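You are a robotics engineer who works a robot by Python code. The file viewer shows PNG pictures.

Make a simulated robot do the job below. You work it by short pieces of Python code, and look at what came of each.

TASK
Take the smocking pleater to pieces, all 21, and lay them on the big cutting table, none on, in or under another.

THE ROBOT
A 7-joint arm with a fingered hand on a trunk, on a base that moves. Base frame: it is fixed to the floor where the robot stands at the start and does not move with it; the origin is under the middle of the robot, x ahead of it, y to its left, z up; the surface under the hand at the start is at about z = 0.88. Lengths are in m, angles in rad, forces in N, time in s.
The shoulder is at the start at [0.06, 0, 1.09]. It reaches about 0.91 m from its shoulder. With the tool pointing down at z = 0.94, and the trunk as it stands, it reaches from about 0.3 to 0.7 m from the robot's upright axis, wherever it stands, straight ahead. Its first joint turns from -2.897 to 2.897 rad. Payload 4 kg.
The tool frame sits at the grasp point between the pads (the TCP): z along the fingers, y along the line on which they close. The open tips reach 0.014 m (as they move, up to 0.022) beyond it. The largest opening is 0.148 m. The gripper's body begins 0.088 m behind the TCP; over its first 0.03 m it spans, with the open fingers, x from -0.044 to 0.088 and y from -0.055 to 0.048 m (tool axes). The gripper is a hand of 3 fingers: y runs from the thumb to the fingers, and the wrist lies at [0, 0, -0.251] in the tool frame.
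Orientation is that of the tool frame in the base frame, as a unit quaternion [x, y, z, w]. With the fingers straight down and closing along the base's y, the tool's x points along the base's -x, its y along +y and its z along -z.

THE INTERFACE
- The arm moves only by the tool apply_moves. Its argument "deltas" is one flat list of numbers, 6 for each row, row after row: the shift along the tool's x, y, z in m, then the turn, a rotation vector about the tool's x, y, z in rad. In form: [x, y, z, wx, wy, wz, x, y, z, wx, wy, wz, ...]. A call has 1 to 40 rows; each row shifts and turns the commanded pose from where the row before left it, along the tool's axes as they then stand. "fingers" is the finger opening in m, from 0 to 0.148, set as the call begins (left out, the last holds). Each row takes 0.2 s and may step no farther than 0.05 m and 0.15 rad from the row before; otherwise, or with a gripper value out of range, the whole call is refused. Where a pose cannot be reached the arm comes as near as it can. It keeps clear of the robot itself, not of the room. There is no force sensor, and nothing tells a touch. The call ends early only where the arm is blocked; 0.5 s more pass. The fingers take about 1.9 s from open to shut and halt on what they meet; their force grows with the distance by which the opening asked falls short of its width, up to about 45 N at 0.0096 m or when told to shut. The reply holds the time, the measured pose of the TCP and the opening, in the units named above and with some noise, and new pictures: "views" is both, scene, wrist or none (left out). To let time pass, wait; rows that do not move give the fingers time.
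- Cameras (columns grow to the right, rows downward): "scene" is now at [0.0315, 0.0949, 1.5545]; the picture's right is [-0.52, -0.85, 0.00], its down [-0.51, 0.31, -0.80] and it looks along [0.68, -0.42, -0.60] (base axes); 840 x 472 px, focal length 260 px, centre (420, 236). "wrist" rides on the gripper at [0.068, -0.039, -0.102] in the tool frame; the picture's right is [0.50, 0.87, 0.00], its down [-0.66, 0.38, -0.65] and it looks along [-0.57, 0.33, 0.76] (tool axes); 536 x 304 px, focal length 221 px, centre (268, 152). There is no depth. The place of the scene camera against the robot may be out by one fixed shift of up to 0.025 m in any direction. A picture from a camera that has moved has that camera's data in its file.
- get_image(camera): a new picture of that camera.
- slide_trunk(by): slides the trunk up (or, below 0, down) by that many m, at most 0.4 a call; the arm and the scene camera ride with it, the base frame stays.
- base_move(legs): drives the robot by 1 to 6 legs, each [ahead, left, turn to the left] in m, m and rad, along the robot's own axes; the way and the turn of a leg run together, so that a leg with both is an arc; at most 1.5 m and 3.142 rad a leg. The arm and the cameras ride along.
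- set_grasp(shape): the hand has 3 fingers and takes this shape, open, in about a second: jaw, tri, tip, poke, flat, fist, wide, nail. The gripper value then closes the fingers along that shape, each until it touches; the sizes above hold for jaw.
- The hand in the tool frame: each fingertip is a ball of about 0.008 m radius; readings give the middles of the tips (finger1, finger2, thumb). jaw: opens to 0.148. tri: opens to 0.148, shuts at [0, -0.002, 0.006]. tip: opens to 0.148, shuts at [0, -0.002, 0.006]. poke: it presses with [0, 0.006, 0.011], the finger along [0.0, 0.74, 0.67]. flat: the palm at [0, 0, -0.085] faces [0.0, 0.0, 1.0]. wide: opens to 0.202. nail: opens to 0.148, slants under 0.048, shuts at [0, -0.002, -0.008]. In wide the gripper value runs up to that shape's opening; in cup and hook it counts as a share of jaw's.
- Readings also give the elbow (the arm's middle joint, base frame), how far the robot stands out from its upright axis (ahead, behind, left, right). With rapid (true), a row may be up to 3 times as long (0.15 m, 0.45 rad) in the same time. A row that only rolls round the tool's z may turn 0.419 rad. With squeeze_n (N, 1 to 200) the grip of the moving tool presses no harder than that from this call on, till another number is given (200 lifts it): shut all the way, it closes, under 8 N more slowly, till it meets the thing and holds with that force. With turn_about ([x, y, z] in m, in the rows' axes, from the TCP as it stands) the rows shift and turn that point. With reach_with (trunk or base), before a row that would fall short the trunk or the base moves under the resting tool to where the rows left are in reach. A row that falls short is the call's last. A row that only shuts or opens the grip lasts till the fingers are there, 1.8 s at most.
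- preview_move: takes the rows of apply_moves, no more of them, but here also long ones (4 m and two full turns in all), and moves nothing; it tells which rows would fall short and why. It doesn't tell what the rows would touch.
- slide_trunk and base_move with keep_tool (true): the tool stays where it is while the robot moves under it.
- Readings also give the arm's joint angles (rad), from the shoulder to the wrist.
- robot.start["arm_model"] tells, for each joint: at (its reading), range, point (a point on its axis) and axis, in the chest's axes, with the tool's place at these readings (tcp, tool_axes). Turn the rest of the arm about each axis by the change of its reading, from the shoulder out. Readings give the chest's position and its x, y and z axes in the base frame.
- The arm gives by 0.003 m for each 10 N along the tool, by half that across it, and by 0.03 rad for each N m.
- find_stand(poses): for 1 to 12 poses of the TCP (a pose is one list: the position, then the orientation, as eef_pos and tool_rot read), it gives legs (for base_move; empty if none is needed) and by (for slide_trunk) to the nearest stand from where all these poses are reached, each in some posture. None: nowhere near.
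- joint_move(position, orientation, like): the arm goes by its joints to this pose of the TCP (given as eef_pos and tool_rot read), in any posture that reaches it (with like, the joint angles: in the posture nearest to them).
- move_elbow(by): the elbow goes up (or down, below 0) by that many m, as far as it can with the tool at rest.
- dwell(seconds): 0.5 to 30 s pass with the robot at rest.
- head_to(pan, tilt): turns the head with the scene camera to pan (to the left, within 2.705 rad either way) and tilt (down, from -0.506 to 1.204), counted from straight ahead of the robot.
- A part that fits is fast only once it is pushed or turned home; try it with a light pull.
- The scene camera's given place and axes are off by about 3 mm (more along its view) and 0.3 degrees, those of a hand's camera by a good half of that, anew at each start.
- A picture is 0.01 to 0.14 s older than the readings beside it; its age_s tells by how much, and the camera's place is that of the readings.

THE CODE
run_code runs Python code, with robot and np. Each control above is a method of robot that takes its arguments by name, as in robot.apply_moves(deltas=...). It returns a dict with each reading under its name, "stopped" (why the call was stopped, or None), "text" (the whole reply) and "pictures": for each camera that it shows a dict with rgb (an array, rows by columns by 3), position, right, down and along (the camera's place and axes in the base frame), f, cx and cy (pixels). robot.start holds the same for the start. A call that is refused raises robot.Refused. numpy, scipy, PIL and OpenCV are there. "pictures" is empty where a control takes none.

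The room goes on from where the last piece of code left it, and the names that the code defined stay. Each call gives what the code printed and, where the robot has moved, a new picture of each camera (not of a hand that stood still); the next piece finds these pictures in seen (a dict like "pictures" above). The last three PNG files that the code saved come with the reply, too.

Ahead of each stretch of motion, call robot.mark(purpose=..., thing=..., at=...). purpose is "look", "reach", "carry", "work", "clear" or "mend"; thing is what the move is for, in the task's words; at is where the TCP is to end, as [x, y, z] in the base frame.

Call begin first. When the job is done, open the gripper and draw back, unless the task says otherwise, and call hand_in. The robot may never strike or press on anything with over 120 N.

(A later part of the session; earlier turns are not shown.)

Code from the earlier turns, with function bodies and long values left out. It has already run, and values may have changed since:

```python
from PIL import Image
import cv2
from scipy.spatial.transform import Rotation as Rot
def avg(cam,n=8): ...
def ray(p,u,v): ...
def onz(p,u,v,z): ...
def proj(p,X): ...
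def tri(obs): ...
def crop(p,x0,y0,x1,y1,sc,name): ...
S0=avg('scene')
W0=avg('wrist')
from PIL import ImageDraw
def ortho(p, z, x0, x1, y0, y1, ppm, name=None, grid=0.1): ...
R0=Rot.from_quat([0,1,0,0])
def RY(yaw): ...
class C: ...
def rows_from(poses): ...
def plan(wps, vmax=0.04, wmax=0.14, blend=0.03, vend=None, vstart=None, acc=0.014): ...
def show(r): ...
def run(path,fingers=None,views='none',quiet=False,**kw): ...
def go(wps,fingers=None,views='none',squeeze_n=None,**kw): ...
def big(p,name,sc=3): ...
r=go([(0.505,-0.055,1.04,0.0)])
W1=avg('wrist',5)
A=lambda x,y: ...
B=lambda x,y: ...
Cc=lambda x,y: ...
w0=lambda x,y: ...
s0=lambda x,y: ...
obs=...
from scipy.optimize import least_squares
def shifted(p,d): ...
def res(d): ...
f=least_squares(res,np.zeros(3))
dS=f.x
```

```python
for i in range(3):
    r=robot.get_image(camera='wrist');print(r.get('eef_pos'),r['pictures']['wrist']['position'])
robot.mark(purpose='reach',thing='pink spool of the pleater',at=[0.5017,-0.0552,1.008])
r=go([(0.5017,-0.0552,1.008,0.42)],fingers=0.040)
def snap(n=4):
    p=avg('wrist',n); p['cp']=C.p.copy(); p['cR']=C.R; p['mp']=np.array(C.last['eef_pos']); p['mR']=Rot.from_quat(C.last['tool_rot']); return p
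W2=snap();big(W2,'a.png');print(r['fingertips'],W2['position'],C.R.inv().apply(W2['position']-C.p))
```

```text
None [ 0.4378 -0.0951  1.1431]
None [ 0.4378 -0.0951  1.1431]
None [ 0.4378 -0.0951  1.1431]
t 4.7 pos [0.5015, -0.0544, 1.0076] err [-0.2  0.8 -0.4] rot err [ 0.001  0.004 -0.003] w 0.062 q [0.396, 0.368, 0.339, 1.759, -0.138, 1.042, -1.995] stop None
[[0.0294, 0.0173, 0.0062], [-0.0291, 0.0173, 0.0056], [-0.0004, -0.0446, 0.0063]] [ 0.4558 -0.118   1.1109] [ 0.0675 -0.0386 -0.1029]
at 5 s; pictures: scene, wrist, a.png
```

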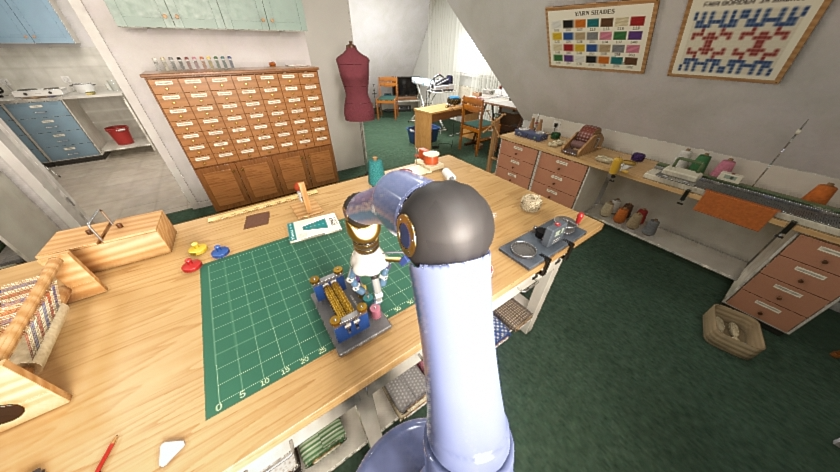

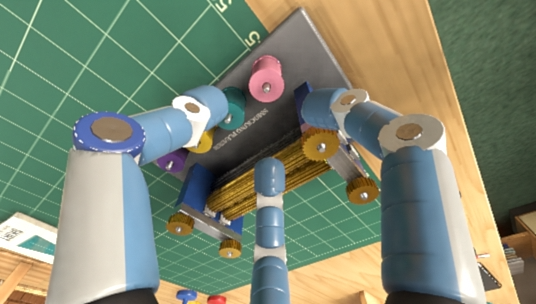

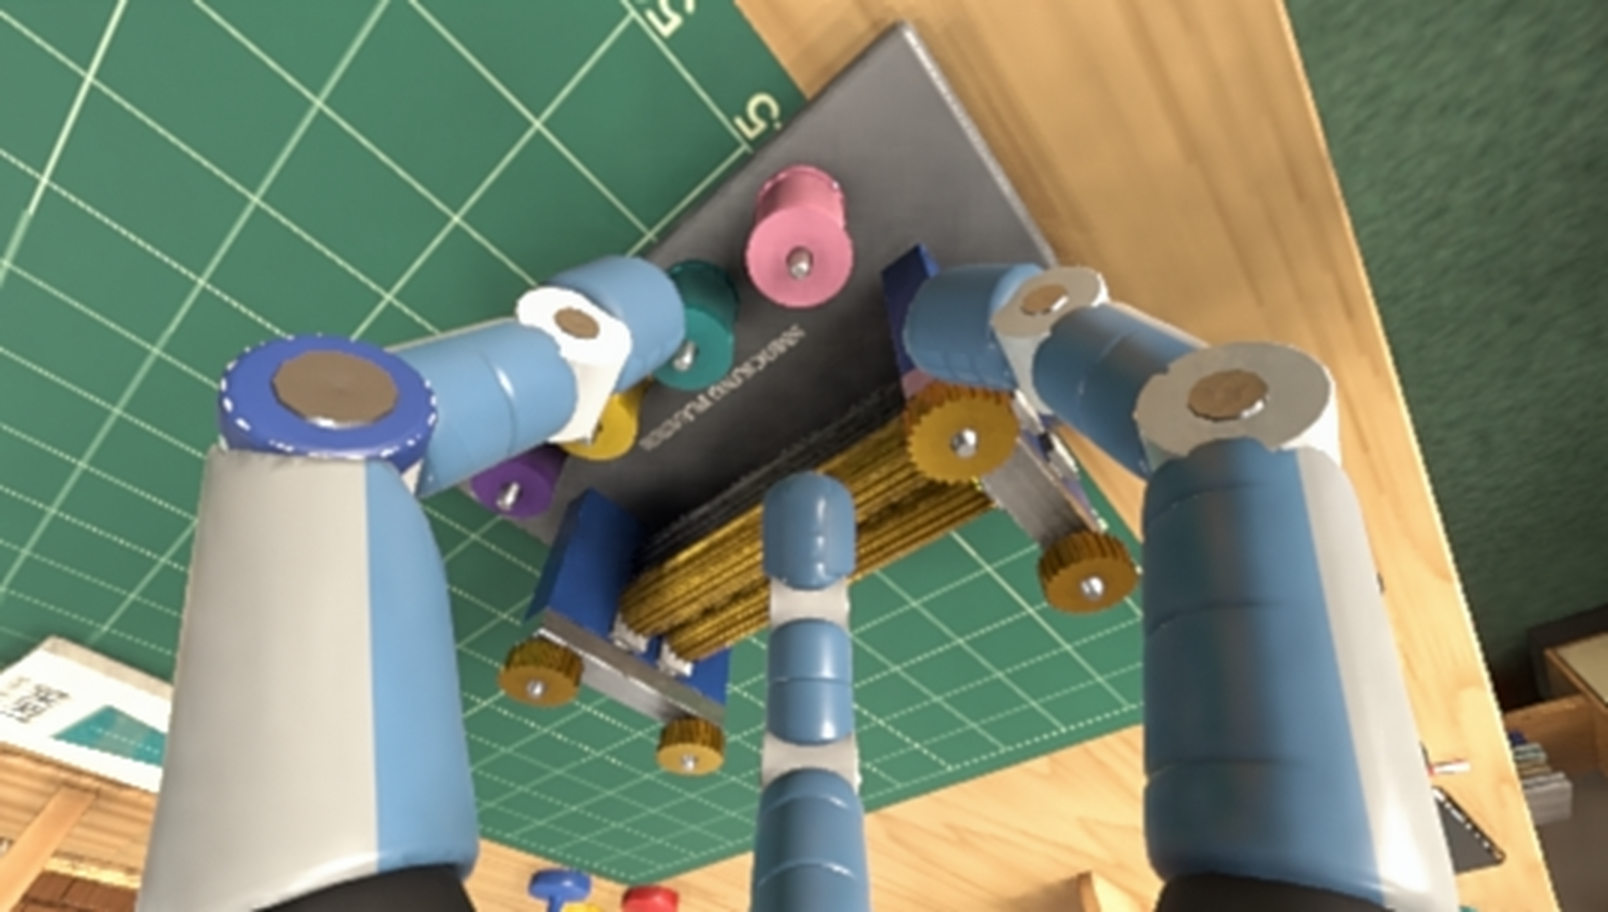

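```python
r=robot.dwell(seconds=0.5);C.last=r;show(r);print(r['fingertips'])
def toolcam(p):
    q=dict(p);Ri=p['cR'].inv()
    q['position']=np.array([0.068,-0.039,-0.102]);
    for k in('right','down','along'): q[k]=Ri.apply(p[k])
    return q
def planeview(p,o,ex,ey,x0,x1,y0,y1,ppm,name=None,grid=0.01):
    xs=np.arange(x0,x1,1/ppm);ys=np.arange(y1,y0,-1/ppm)
    Y,X=np.meshgrid(ys,xs,indexing='ij');P=np.array(o)+X[...,None]*np.array(ex)+Y[...,None]*np.array(ey)
    uv=proj(p,P).astype(np.float32)-0.5
    im=cv2.remap(p['rgb'],uv[...,0],uv[...,1],cv2.INTER_LANCZOS4)
    im[((P-p['position'])@p['along'])<0]=0
    im=Image.fromarray(im);d=ImageDraw.Draw(im)
    if grid:
        gx=np.arange(np.ceil(x0/grid)*grid,x1,grid);gy=np.arange(np.ceil(y0/grid)*grid,y1,grid)
        for y in gy:
            rr=(y1-y)*ppm; d.text((2,rr-5),'%.0f'%(y*1000),fill='red')
            for x in gx:
                c=(x-x0)*ppm; d.line([(c-2,rr),(c+2,rr)],fill='red');d.line([(c,rr-2),(c,rr+2)],fill='red')
        for x in gx: d.text(((x-x0)*ppm-8,2),'%.0f'%(x*1000),fill='red')
    if name: im.save(name)
    return im
T=toolcam(W2);print(T['right'],T['down'],T['along'])
planeview(T,[0.0,0,0],[0,1,0],[0,0,-1],-0.11,0.02,-0.03,0.1,6000,'a.png')
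crop(W2,160,90,400,270,6,'b.png')
```

```text
t 5.5 pos [0.5016, -0.0546, 1.0076] err [-0.1  0.6 -0.4] rot err [ 0.001  0.004 -0.005] w 0.0386 q [0.396, 0.368, 0.339, 1.759, -0.138, 1.042, -1.995] stop None
[[0.0213, 0.0119, 0.0047], [-0.0204, 0.0115, 0.0045], [0.0, -0.0271, 0.0066]]
[ 0.4968  0.8679 -0.0039] [-0.6582  0.3739 -0.6535] [-0.5657  0.3272  0.757 ]
at 5 s; pictures: scene, wrist, a.png, b.png
```

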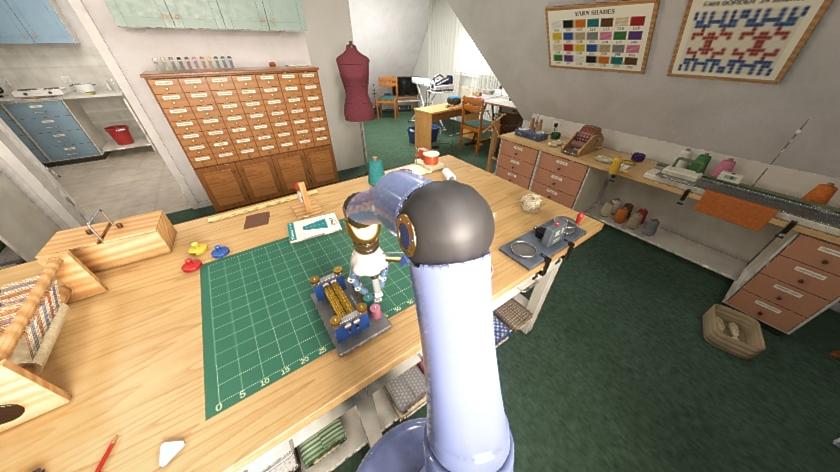

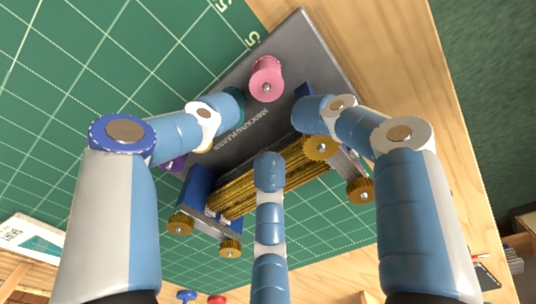

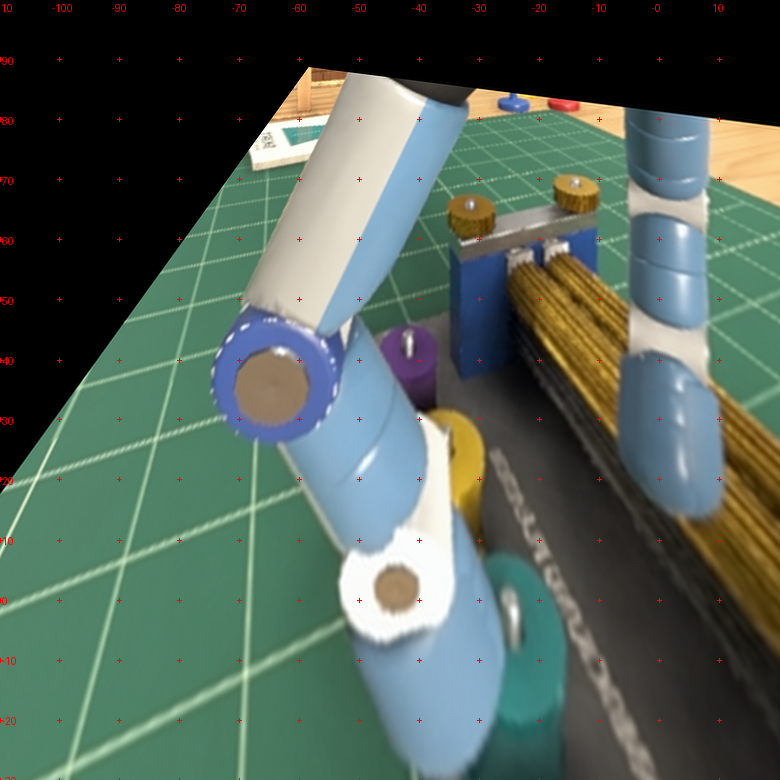

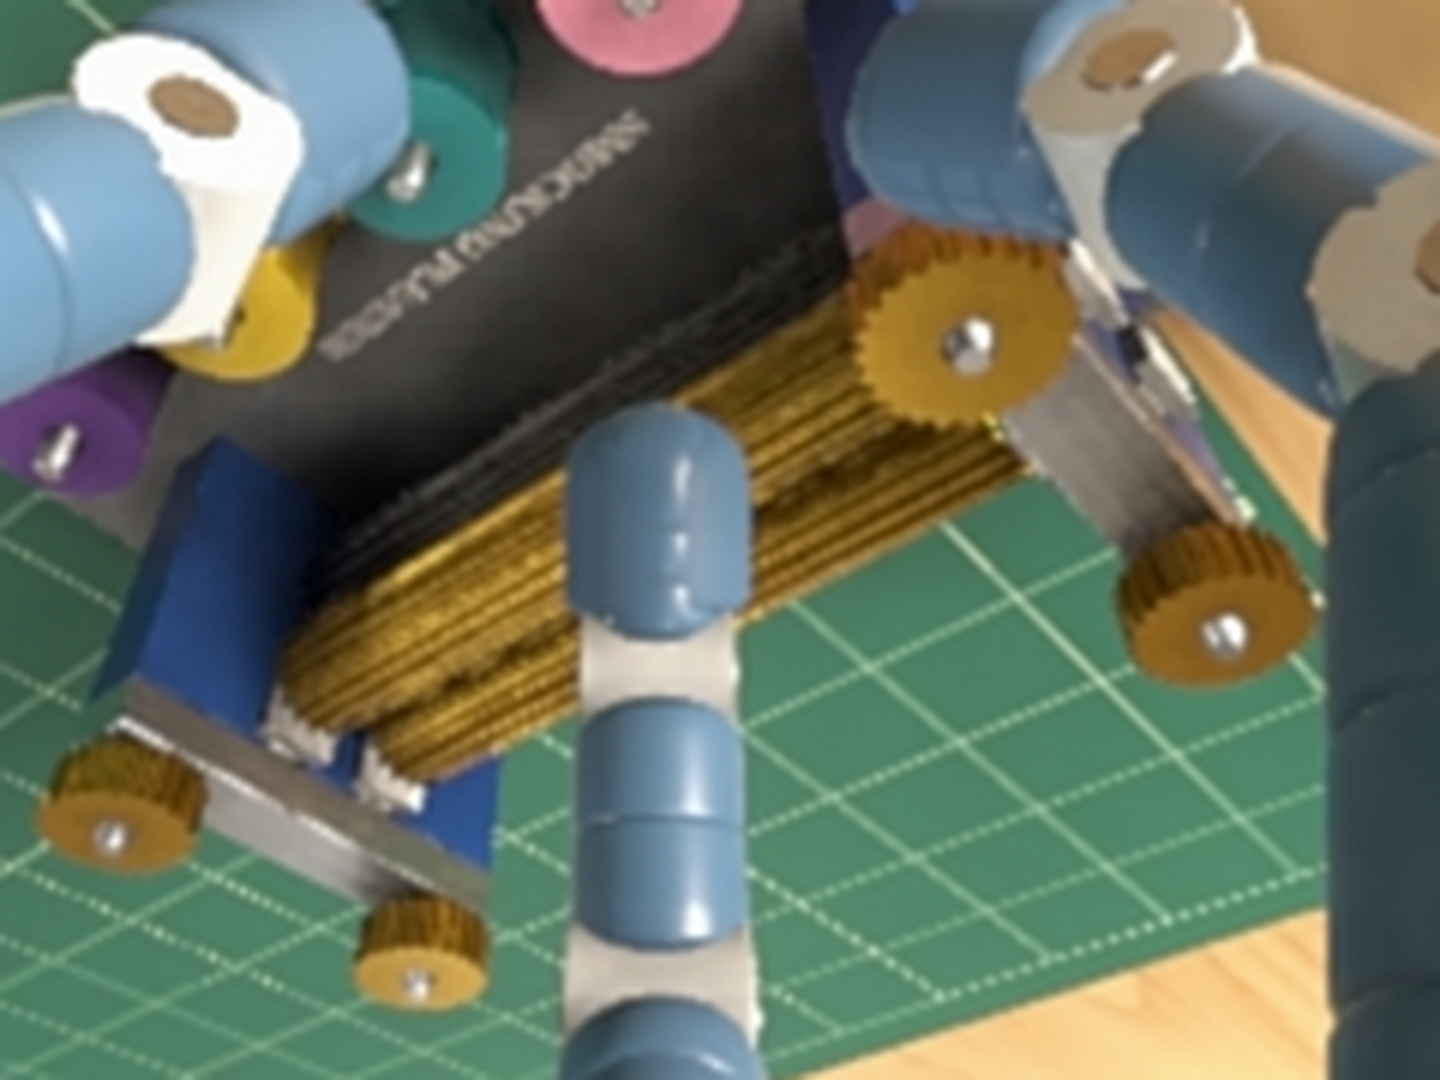

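```python
W2b=snap()
def top(p,z,xc,yc,hx,hy,ppm,grid=0.01): # right=+x, up=+y
    return planeview(p,[0,0,z],[1,0,0],[0,1,0],xc-hx,xc+hx,yc-hy,yc+hy,ppm,None,grid)
def stack(ims,name,h=False):
    if h:
        o=Image.new('RGB',(sum(i.width for i in ims),max(i.height for i in ims)));x=0
        for i in ims:o.paste(i,(x,0));x+=i.width
    else:
        o=Image.new('RGB',(max(i.width for i in ims),sum(i.height for i in ims)));y=0
        for i in ims:o.paste(i,(0,y));y+=i.height
    o.save(name)
stack([top(p,0.937,0.57,-0.05,0.1,0.025,6000) for p in(W0,W1,W2)],'a.png')
stack([top(p,0.989,0.57,0.025,0.11,0.06,5000) for p in(W1,W2)],'b.png')
# table height by matching mat
def g(p,z,box,ppm=1500):
    a=np.array(planeview(p,[0,0,z],[1,0,0],[0,1,0],*box,ppm,None,0)).astype(np.float32)[...,0]
    return a-cv2.GaussianBlur(a,(0,0),6)
box=(0.47,0.57,-0.19,-0.09)
for z in(0.875,0.88,0.885,0.89,0.895):
    a,b,c=g(W0,z,box),g(W1,z,box),g(W2,z,box);win=cv2.createHanningWindow(a.shape[::-1],cv2.CV_32F)
    print(z,np.array(cv2.phaseCorrelate(a.copy(),b.copy(),win)[0])/1.5,np.array(cv2.phaseCorrelate(b.copy(),c.copy(),win)[0])/1.5)
```

```text
0.875 [-2.3351  5.7058] [-0.6311 -1.9779]
0.88 [-1.614  4.06 ] [-0.1183 -1.5557]
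0.885 [-0.2736  1.6511] [ -4.8177 -42.043 ]
0.89 [ 0.8461 -0.1014] [ 0.5207 -0.5061]
0.895 [ 2.4157 -2.6264] [0.3572 0.0609]
at 5 s; pictures: a.png, b.png
```

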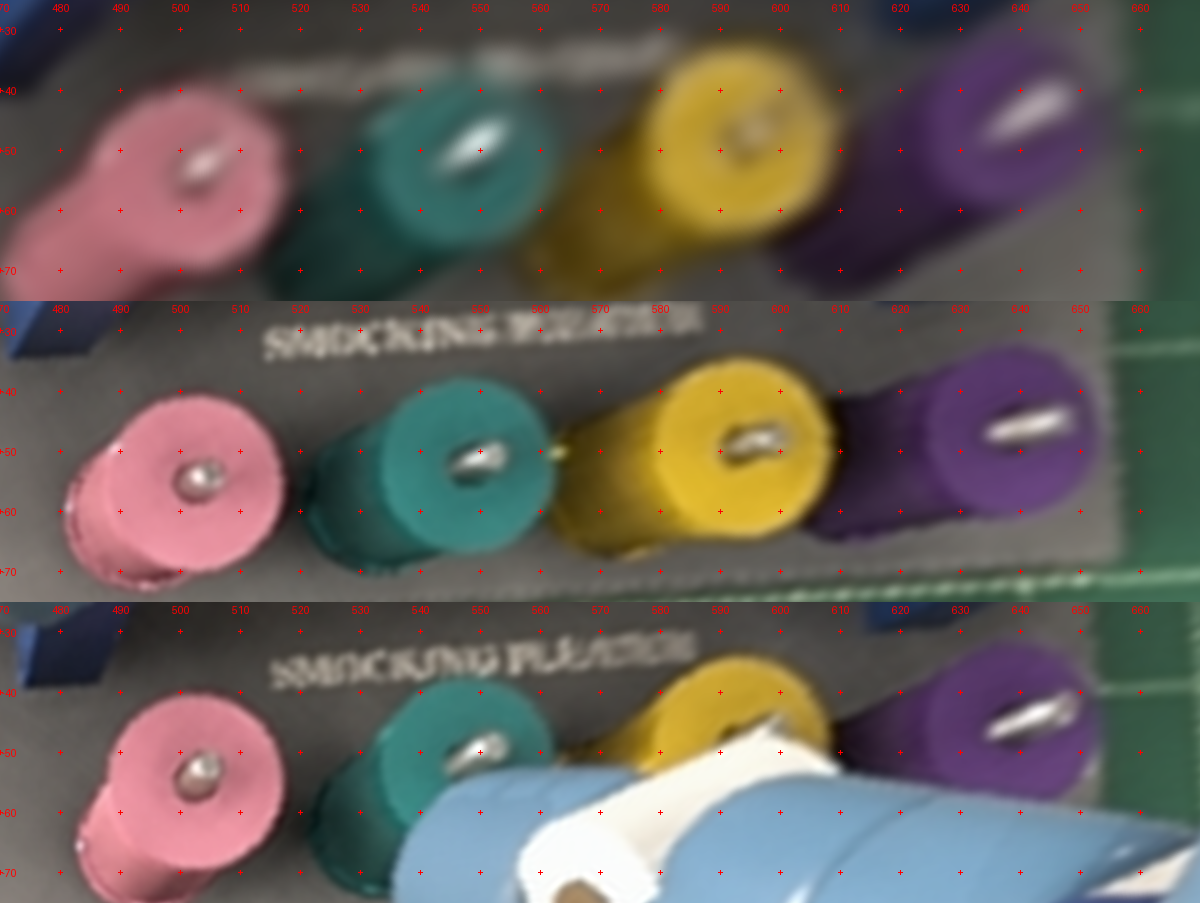

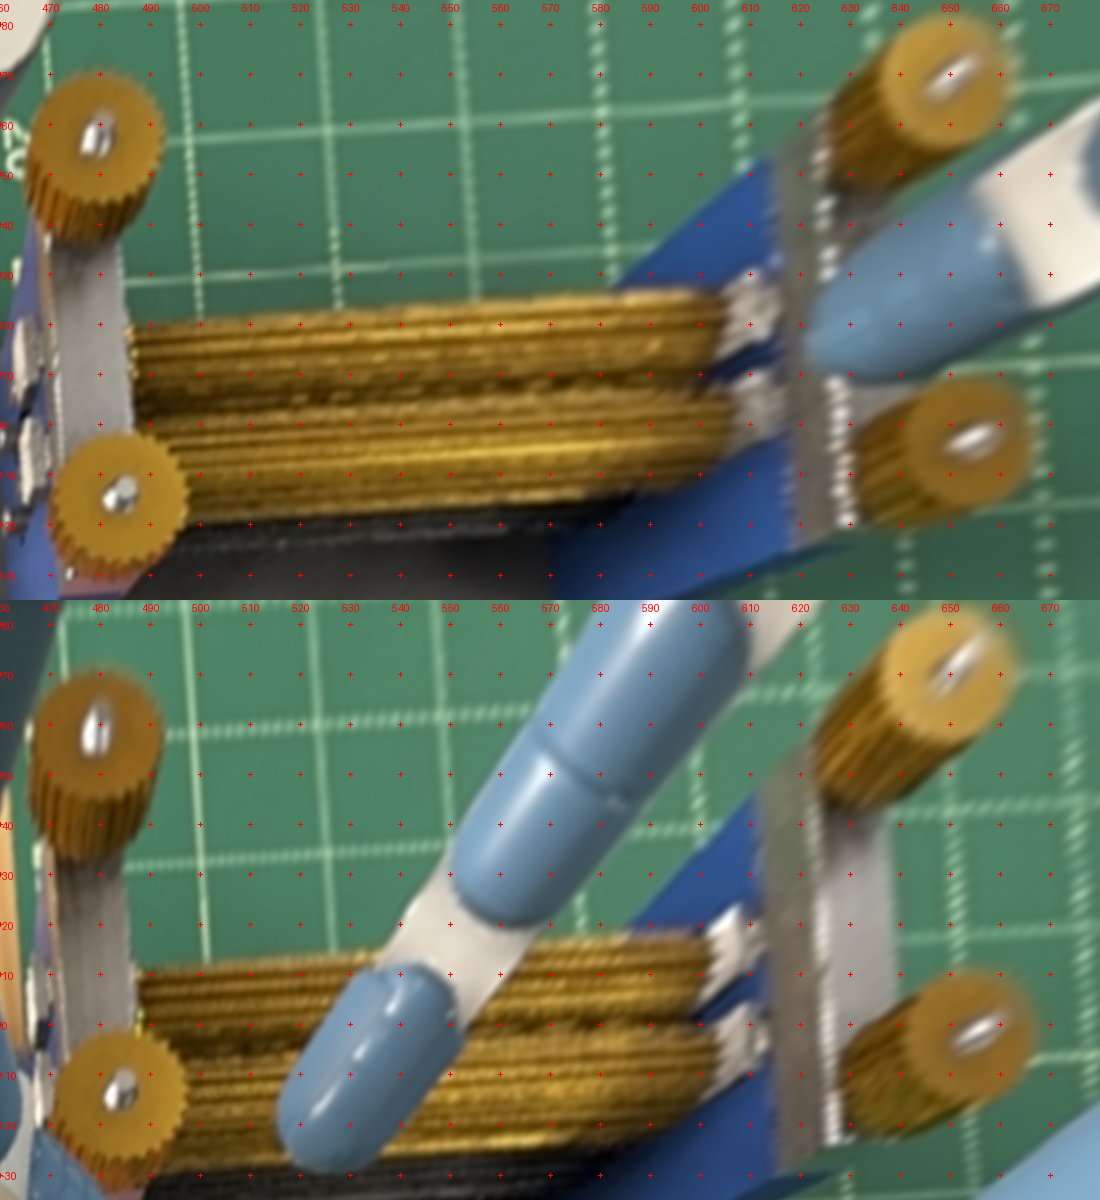

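```python
def here(n=1): return [np.r_[C.p,C.yaw]]*n
def grip(w,sq=None,n=1,views='none'):
    e={} if sq is None else dict(squeeze_n=sq)
    r=run(here(n),fingers=w,views=views,**e); tips(r); return r
def tips(r):
    f=np.array(r['fingertips']);a=f[:,:2]
    M=2*(a[1:]-a[0]);b=(a[1:]**2).sum(1)-(a[0]**2).sum();c=np.linalg.solve(M,b)
    print('tips',(f*1000).round(1).tolist(),'circle c(tool)',(c*1000).round(1),'base',(C.R.apply([*c,0])[:2]*1000).round(1),'d',round(2000*np.linalg.norm(a[0]-c)-16,1))
robot.mark(purpose='reach',thing='pink spool',at=[0.5025,-0.055,0.930])
r=go([(0.5025,-0.055,0.930,0.42)],fingers=0.040,vmax=0.025,acc=0.01);tips(r)
W3=snap(2);big(W3,'a.png',2)
r=grip(0.0,10)
```

```text
t 6.9 pos [0.5037, -0.0536, 0.9297] err [ 1.2  1.4 -0.3] rot err [ 0.001  0.004 -0.005] w 0.0396 q [0.37, 0.489, 0.311, 1.85, -0.195, 0.838, -1.948] stop None
tips [[23.6, 14.2, 6.4], [-24.5, 14.1, 5.8], [0.0, -27.1, 6.6]] circle c(tool) [-0.4  0.5] base [0.2 0.7] d 39.3
t 8.2 pos [0.504, -0.0536, 0.9301] err [1.5 1.4 0.1] rot err [ 0.001  0.004 -0.005] w 0.0223 q [0.37, 0.489, 0.311, 1.848, -0.195, 0.838, -1.948] stop None
tips [[16.4, 9.5, 5.7], [-17.4, 11.1, 6.1], [0.2, -19.4, 6.0]] circle c(tool) [-1.   0.2] base [0.8 0.6] d 23.4
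at 8 s; pictures: scene, wrist, a.png
```

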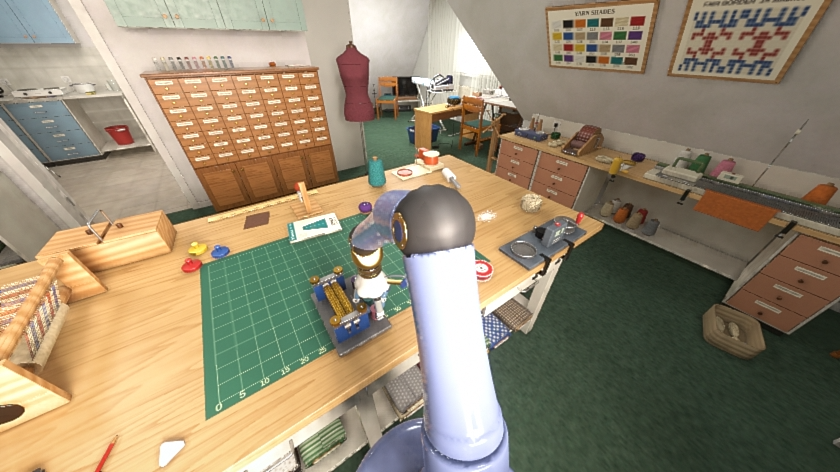

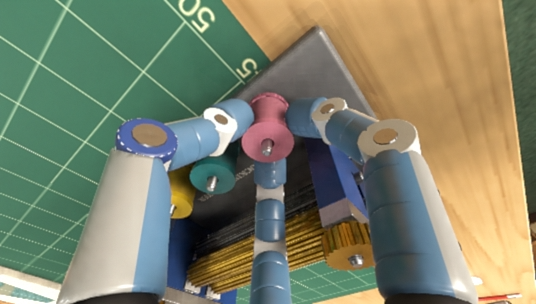

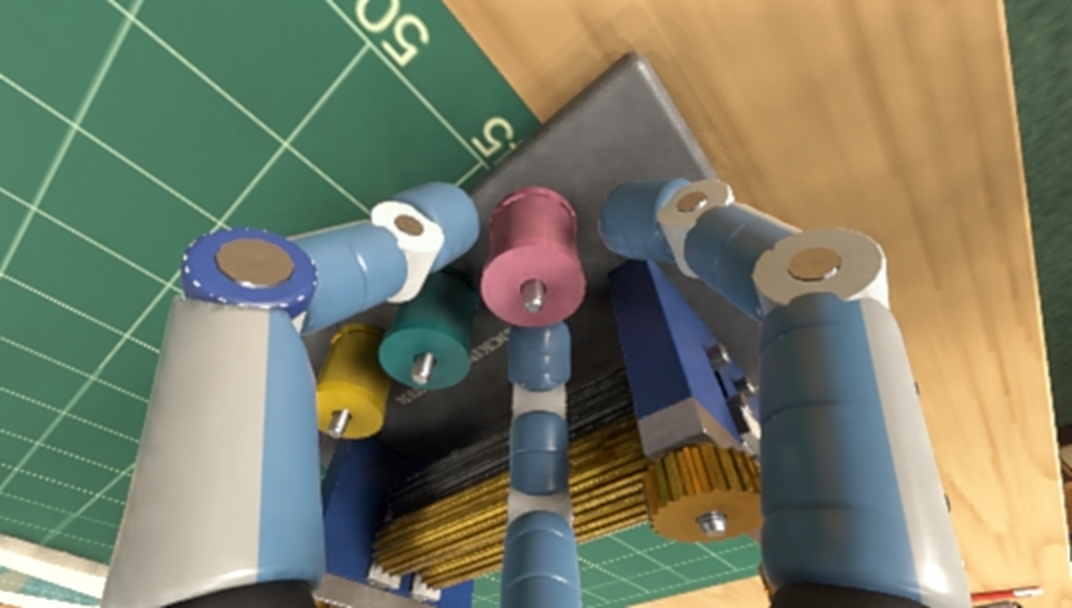

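```python
W3b=snap(2)
robot.mark(purpose='carry',thing='pink spool',at=[0.61,-0.29,0.9155])
r=go([(0.5025,-0.055,0.982,0.42)],vmax=0.02,acc=0.007);tips(r)
W4=snap(2);stack([Image.fromarray(p['rgb']).crop((150,50,400,260)).resize((750,630),Image.LANCZOS) for p in(W3b,W4)],'a.png',True)
```

```text
t 9.7 pos [0.5037, -0.0554, 0.9798] err [ 1.2 -0.4 -2.2] rot err [ 0.001  0.004 -0.005] w 0.0212 q [0.391, 0.407, 0.335, 1.794, -0.157, 0.97, -1.979] stop None
tips [[16.4, 9.5, 5.7], [-17.4, 11.1, 6.1], [0.2, -19.4, 6.0]] circle c(tool) [-1.   0.2] base [0.8 0.6] d 23.4
at 10 s; pictures: scene, wrist, a.png
```

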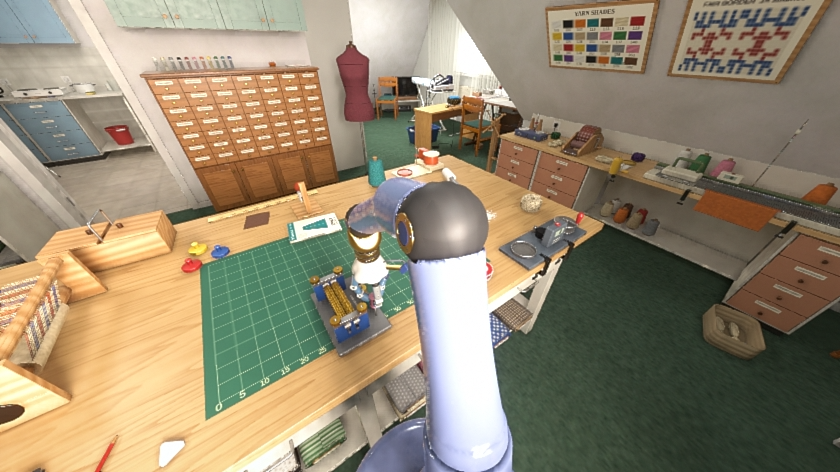

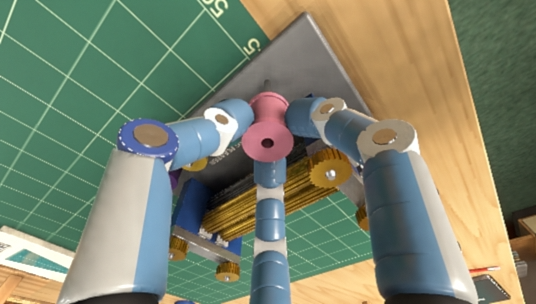

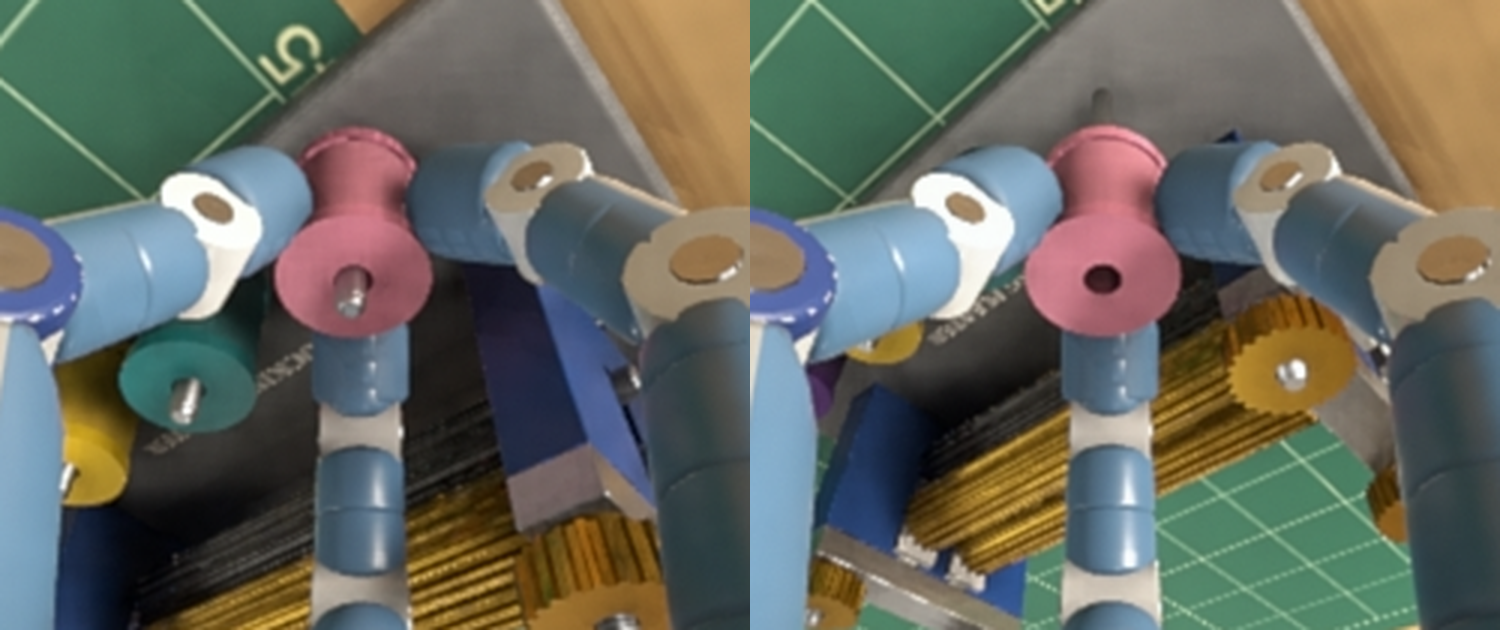

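```python
r=go([(0.515,-0.10,0.985,0.42),(0.61,-0.28,0.975,0.42),(0.61,-0.28,0.928,0.42)],blend=0.04)
W5=snap(3)
def tz(pa,pb,box,zs=(0.884,0.886,0.888,0.890,0.892,0.894)):
    for z in zs:
        a,b=g(pa,z,box,2000),g(pb,z,box,2000);win=cv2.createHanningWindow(a.shape[::-1],cv2.CV_32F)
        s,q=cv2.phaseCorrelate(a.copy(),b.copy(),win);print(z,np.array(s)/2,round(q,2))
stack([top(p,0.889,0.6,-0.25,0.15,0.15,2000,0.05) for p in(W0,W1,W5)],'a.png',True)
```

```text
t 12.1 pos [0.6098, -0.2804, 0.9265] err [-0.2 -0.4 -1.5] rot err [ 0.002  0.002 -0.003] w 0.0223 q [0.579, 0.993, 0.251, 0.915, -0.222, 1.258, -2.36] stop None
at 12 s; pictures: scene, wrist, a.png
```

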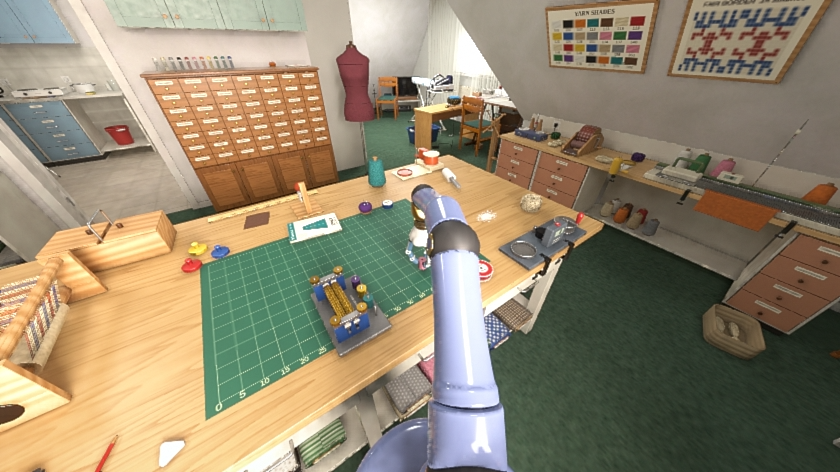

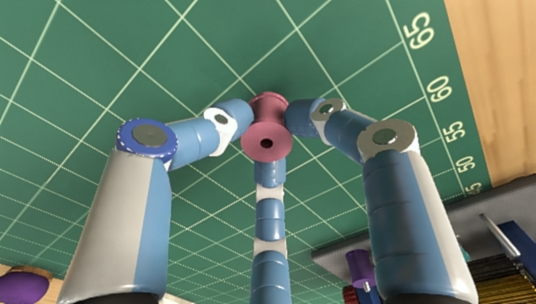

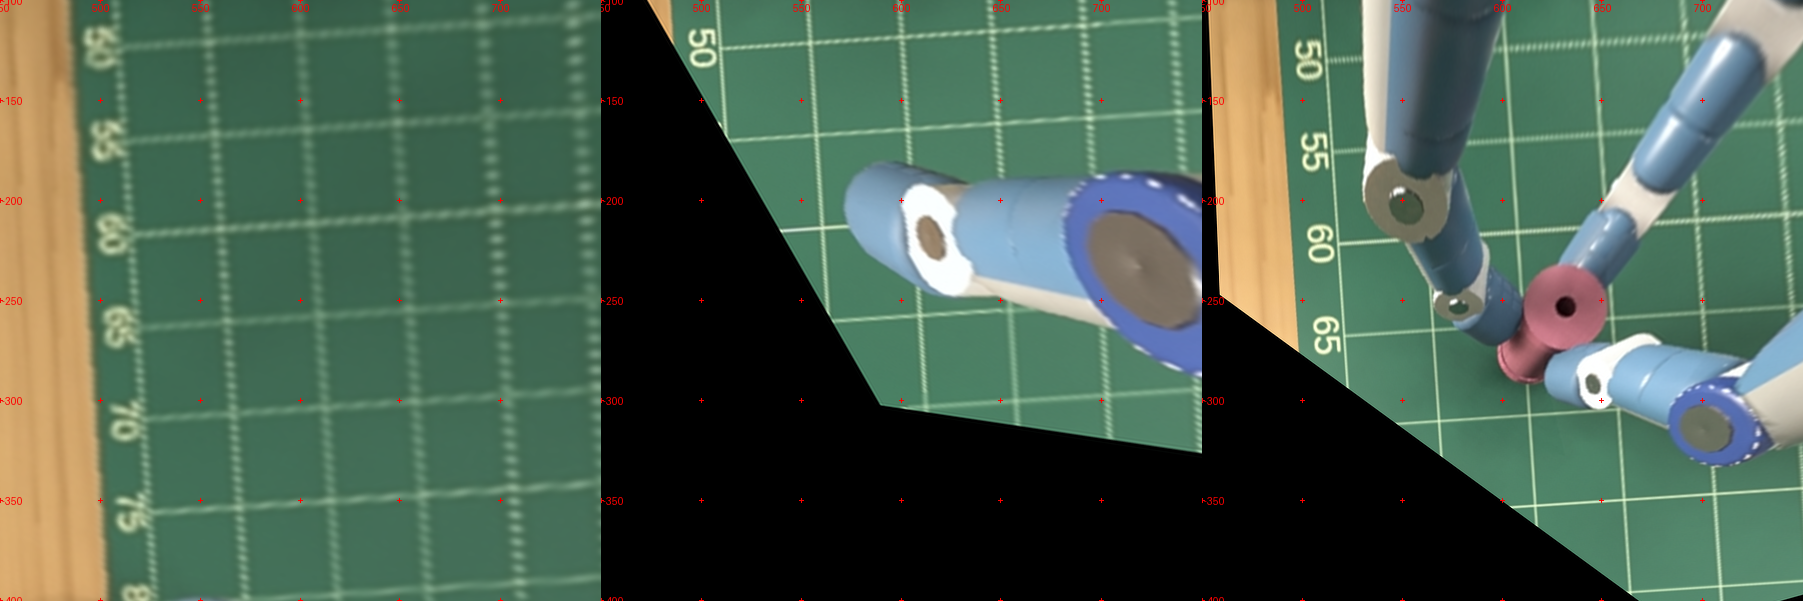

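```python
W0['cp']=np.array([0.3493,-0.214,1.2262]);W0['cR']=RY(0);W1['cp']=np.array([0.505,-0.055,1.04]);W1['cR']=RY(0)
for p in(W0,W1,W2,W2b,W3,W3b,W4,W5):
    Ri=p['cR'].inv();M=Ri.as_matrix()@np.stack([p['right'],p['down'],p['along']],1)
    if p is W0:M0=M
    print(Ri.apply(p['position']-p['cp']),Rot.from_matrix(M@M0.T).as_rotvec())
def camM(p): return Rot.from_matrix(np.stack([p['right'],p['down'],p['along']],1)).as_matrix()
def adj(p,mount,d=np.zeros(6)):
    M=camM(p);q=dict(p);q['position']=p['position']+M@mount[:3]+d[:3]
    M=Rot.from_rotvec(d[3:]).as_matrix()@M@Rot.from_rotvec(mount[3:6]).as_matrix()
    q['right'],q['down'],q['along']=M.T;return q
G=np.array([0.5105,-0.1235,0.064,0.0462,0.0462,0.8855]) # origin x,y, angle, sx, sy, z
def gpt(G,i,j):
    c,s=np.cos(G[2]),np.sin(G[2]);u=i*G[3];v=j*G[4]
    return np.stack([G[0]+c*u-s*v,G[1]+s*u+c*v,G[5]+0*u+0*v],-1)
from scipy.ndimage import map_coordinates as mc
def lines(p,G,win=0.006,maxd=0.5):
    im=p['rgb'].astype(float);out=[]
    for fam in(0,1):
        for k in (range(0,13) if fam==0 else range(-8,11)):
            ts=np.arange(-8,10,0.125)+0.06 if fam==0 else np.arange(0,12,0.125)+0.06
            ts=ts[np.abs(ts-np.round(ts))>0.15]
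            o=np.linspace(-win,win,41)/G[3];al=np.linspace(-.05,.05,5)
            K=k+o[None,:,None]+0*ts[:,None,None]+0*al;Tt=ts[:,None,None]+al+0*K
            P=gpt(G,K,Tt) if fam==0 else gpt(G,Tt,K)
            uv=proj(p,P);dep=(P-p['position'])@p['along'];dist=np.linalg.norm(P[:,20,2]-p['position'],axis=1)
            ok=(dep>0).all((1,2))&(uv[...,0]>2).all((1,2))&(uv[...,0]<im.shape[1]-2).all((1,2))&(uv[...,1]>2).all((1,2))&(uv[...,1]<im.shape[0]-2).all((1,2))&(dist<maxd)
            if not ok.any():continue
            uv=uv[ok];V=np.stack([mc(im[...,c],[uv[...,1]-.5,uv[...,0]-.5],order=1).mean(2) for c in range(3)],-1)
            for v,u in zip(V,uv):
                if not((v[:,1]>v[:,0]+6).all() and (v[:,1]>v[:,2]+6).all()):continue
                if np.linalg.norm(u[0,2]-u[-1,2])<5:continue
                y=v[:,0];b=np.median(y);m=y.argmax()
                if y[m]-b<20 or m<6 or m>34 or abs(y[0]-y[-1])>12:continue
                w=np.clip(y-b-0.3*(y[m]-b),0,None);c=(w*np.arange(41)).sum()/w.sum()
                out.append((fam,k,np.interp(c,np.arange(41),u[:,2,0]),np.interp(c,np.arange(41),u[:,2,1])))
    return np.array(out)
def lres(p,G,L):
    f,k=L[:,0],L[:,1];d=p['along']+p['right']*((L[:,2:3]-p['cx'])/p['f'])+p['down']*((L[:,3:4]-p['cy'])/p['f'])
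    t=(G[5]-p['position'][2])/d[:,2];X=p['position']+d*t[:,None]-np.r_[G[:2],0];c,s=np.cos(G[2]),np.sin(G[2])
    u=X[:,0]*c+X[:,1]*s;v=-X[:,0]*s+X[:,1]*c
    return np.where(f==0,u-k*G[3],v-k*G[4])/(t*np.linalg.norm(d,axis=1)/-d[:,2])*p['f']
def bundle(ims,G,mount,its=3):
    D=np.zeros((len(ims),6))
    for it in range(its):
        Ls=[lines(adj(p,mount,d),G,0.008 if it==0 else 0.006,0.7 if p is W0 else 0.45) for p,d in zip(ims,D)]
        def res(x):
            G,m,D=x[:6],x[6:12],x[12:].reshape(-1,6)
            o=[np.tanh(lres(adj(p,m,d),G,L)/1.0)/0.8 for p,d,L in zip(ims,D,Ls) if len(L)]
            return np.concatenate(o+[m[:3]/0.0017,m[3:]/0.003,(D[:,:3]/0.0008).ravel(),(D[:,3:]/0.003).ravel()])
        f=least_squares(res,np.r_[G,mount,D.ravel()],x_scale=0.001);G,mount,D=f.x[:6],f.x[6:12],f.x[12:].reshape(-1,6)
    print([len(L) for L in Ls],[round(np.median(np.abs(lres(adj(p,mount,d),G,L))),2) for p,d,L in zip(ims,D,Ls)])
    print('G',G,'mount',mount*1000,'sd',np.sqrt(np.diag(np.linalg.inv(f.jac.T@f.jac)))[:12]*1000);print(D*1000)
    return G,mount,D
CAL=[W0,W1,W2,W3,W4,W5]
G,mount,D=bundle(CAL,G,np.zeros(6))
```

```text
[ 0.0676 -0.0385 -0.1004] [ 0.  0. -0.]
[ 0.0672 -0.0401 -0.1031] [-0.0002  0.0017  0.0012]
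[ 0.0675 -0.0386 -0.1029] [-0.0033  0.0036  0.0035]
[ 0.0676 -0.0387 -0.103 ] [-0.0033  0.0036  0.0039]
[ 0.0678 -0.0378 -0.1019] [-0.0021  0.0046  0.0041]
[ 0.0677 -0.038  -0.1023] [-0.0015  0.0037  0.0043]
[ 0.0673 -0.0397 -0.101 ] [-0.0018  0.0037  0.0049]
[ 0.0673 -0.0397 -0.1022] [-0.0018  0.0038  0.0032]
[140, 336, 223, 118, 222, 382] [np.float64(0.1), np.float64(0.1), np.float64(0.08), np.float64(0.07), np.float64(0.1), np.float64(0.12)]
G [ 0.5105 -0.1243  0.0646  0.0461  0.047   0.8849] mount [-0.027   0.0954  0.0744  1.0223 -0.4991  0.5543] sd [1.4125 1.3898 2.3789 0.1474 0.138  1.8511 1.387  1.5292 1.5706 1.3961
 1.7641 1.9702]
[[-0.1446 -0.2242  0.1091 -1.5519  0.4426 -0.878 ]
 [ 0.1775  0.1654 -0.4383  0.6814 -0.5121  0.9708]
 [ 0.0159 -0.3315  0.0053 -0.8395  0.1268 -0.2984]
 [ 0.618  -0.1136 -0.1833  0.1833  1.3741 -0.8801]
 [-0.6887  0.1702  0.6298  0.8352 -0.6328  0.6712]
 [ 0.0223  0.3336 -0.1224 -0.2476  0.1372 -0.3326]]
at 12 s; pictures: none, as the robot has not moved
```

```python
AW={id(p):adj(p,mount,d) for p,d in zip(CAL,D)}
def fix(p,maxd=0.4):
    if id(p) in AW and AW[id(p)]['rgb'] is p['rgb']: return AW[id(p)]
    d=np.zeros(6)
    for it in range(2):
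        L=lines(adj(p,mount,d),G,0.007,maxd)
        if len(L)<15: break
        d=least_squares(lambda d:np.r_[np.tanh(lres(adj(p,mount,d),G,L))/0.8,d[:3]/0.0008,d[3:]/0.003],d,x_scale=0.001).x
    q=adj(p,mount,d);q['d']=d;q['nl']=len(L);AW[id(p)]=q;return q
def wire(p,segs,box,sc,col='red'):
    x0,y0,x1,y1=box
    im=Image.fromarray(p['rgb']).crop(box).resize(((x1-x0)*sc,(y1-y0)*sc),Image.LANCZOS);d=ImageDraw.Draw(im)
    for s in segs:
        uv=(proj(p,np.array(s))-[x0,y0])*sc; d.line([tuple(a) for a in uv],fill=col,width=1)
    return im
def circ(c,r,ex=(1,0,0),ey=(0,1,0)):
    t=np.linspace(0,2*np.pi,40)[:,None];return np.array(c)+r*np.cos(t)*np.array(ex)+r*np.sin(t)*np.array(ey)
sp=lambda x,y,z0,z1:[circ((x,y,z0),0.0145),circ((x,y,z1),0.0145)]
stack([wire(fix(W1),sp(0.5025,-0.055,0.902,0.936),(240,30,300,100),8),wire(fix(W3),sp(0.5025,-0.055,0.902,0.936),(230,80,310,170),6),wire(fix(W5),sp(0.61,-0.28,0.900,0.934),(230,80,310,170),6)],'a.png',True)
stack([top(fix(p),0.902,0.57,-0.03,0.14,0.05,4000) for p in(W1,W2,W4)],'b.png')
```

```text
at 12 s; pictures: a.png, b.png
```

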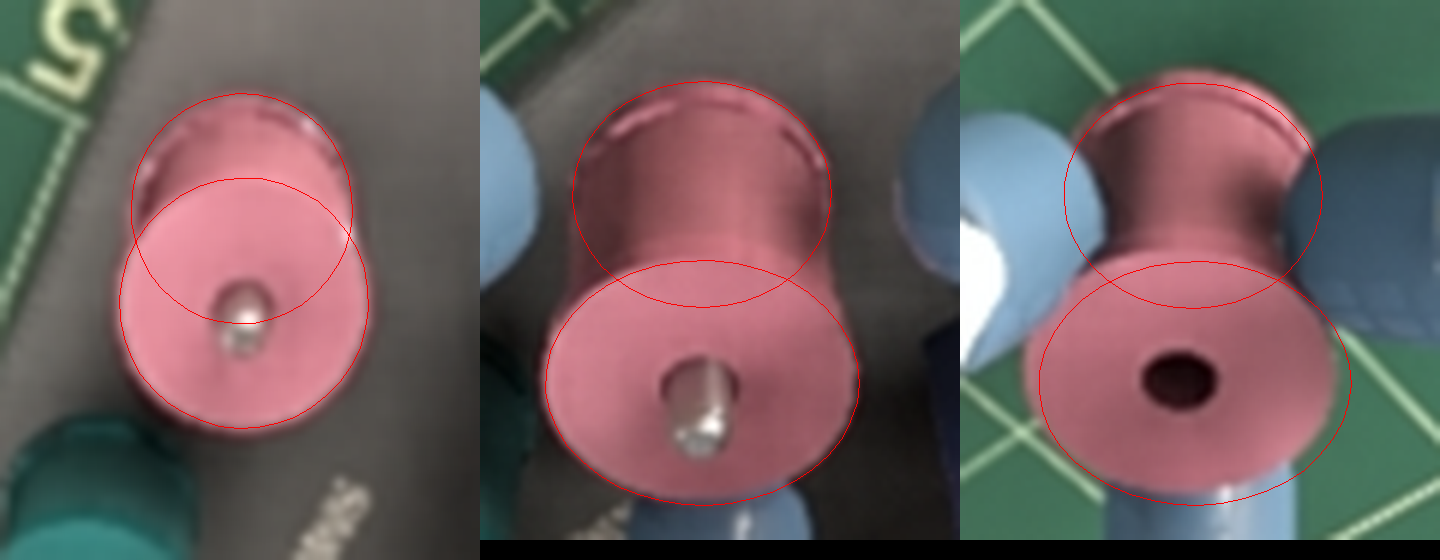

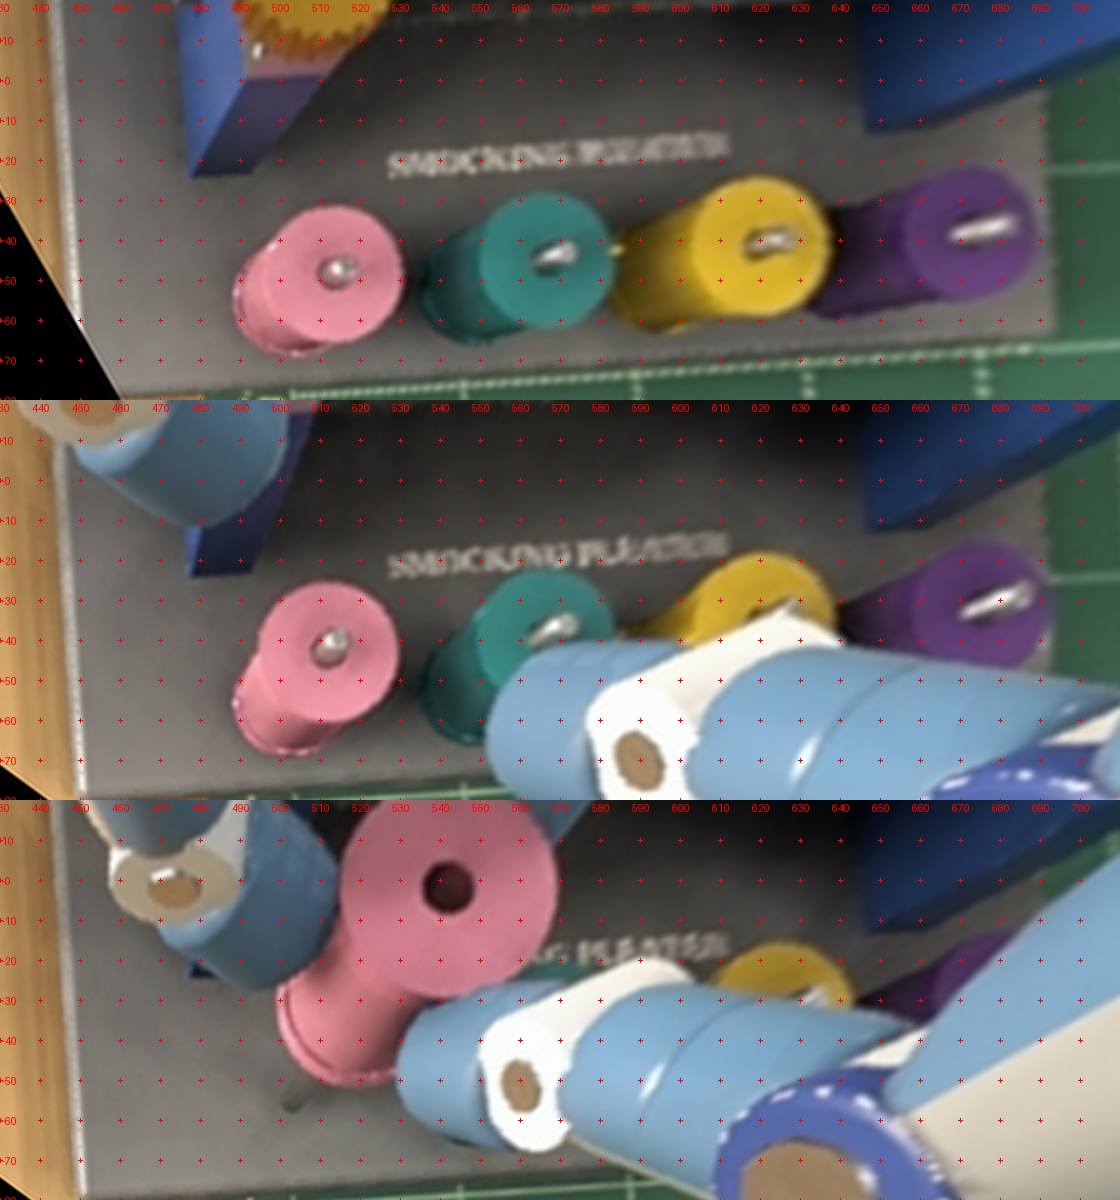

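```python
r=go([(0.61,-0.28,0.9128,0.42)],vmax=0.008,acc=0.006,vend=0.003)
W6=snap(2)
robot.mark(purpose='clear',thing='pink spool',at=[0.61,-0.28,0.9128])
r=grip(0.042)
W7=snap(2)
stack([Image.fromarray(p['rgb']).crop((200,70,340,180)).resize((560,440),Image.LANCZOS) for p in(W5,W6,W7)],'c.png',True)
PA=0.0646;U=np.array([np.cos(PA),np.sin(PA),0]);V=np.array([-np.sin(PA),np.cos(PA),0]);Z=np.array([0,0,1.])
O=np.array([0.5665,0.027,0])
def P(u,v,z): return O+u*U+v*V+z*Z
def box(u0,u1,v0,v1,z0,z1):
    a=[P(u0,v0,z0),P(u1,v0,z0),P(u1,v1,z0),P(u0,v1,z0)];b=[x+(z1-z0)*Z for x in a]
    return [a+a[:1],b+b[:1]]+[[x,y] for x,y in zip(a,b)]
def uvview(p,z,u0,u1,v0,v1,ppm,grid=0.01): return planeview(fix(p),P(0,0,z),U,V,u0,u1,v0,v1,ppm,None,grid)
def vzview(p,u,v0,v1,z0,z1,ppm,grid=0.01): return planeview(fix(p),P(u,0,0),V,Z,v0,v1,z0,z1,ppm,None,grid)
def uzview(p,v,u0,u1,z0,z1,ppm,grid=0.01): return planeview(fix(p),P(0,v,0),U,Z,u0,u1,z0,z1,ppm,None,grid)
stack([uvview(p,0.988,-0.11,0.11,-0.06,0.06,4000) for p in(W1,W2,W4)],'a.png')
stack([vzview(p,0.077,-0.06,0.06,0.895,1.005,5000) for p in(W1,W2,W4)],'b.png',True)
```

```text
t 13.7 pos [0.6116, -0.2806, 0.9119] err [ 1.6 -0.6 -0.9] rot err [ 0.002  0.002 -0.003] w 0.0228 q [0.581, 1.009, 0.248, 0.93, -0.223, 1.225, -2.358] stop None
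t 15.1 pos [0.6099, -0.2802, 0.9123] err [-0.1 -0.2 -0.5] rot err [ 0.002  0.002 -0.003] w 0.0406 q [0.581, 1.011, 0.248, 0.93, -0.223, 1.225, -2.358] stop None
tips [[24.9, 15.0, 5.7], [-25.2, 15.4, 5.9], [-0.3, -28.9, 5.7]] circle c(tool) [-0.3  0.3] base [0.1 0.4] d 42.3
at 15 s; pictures: scene, wrist, c.png, a.png, b.png
```

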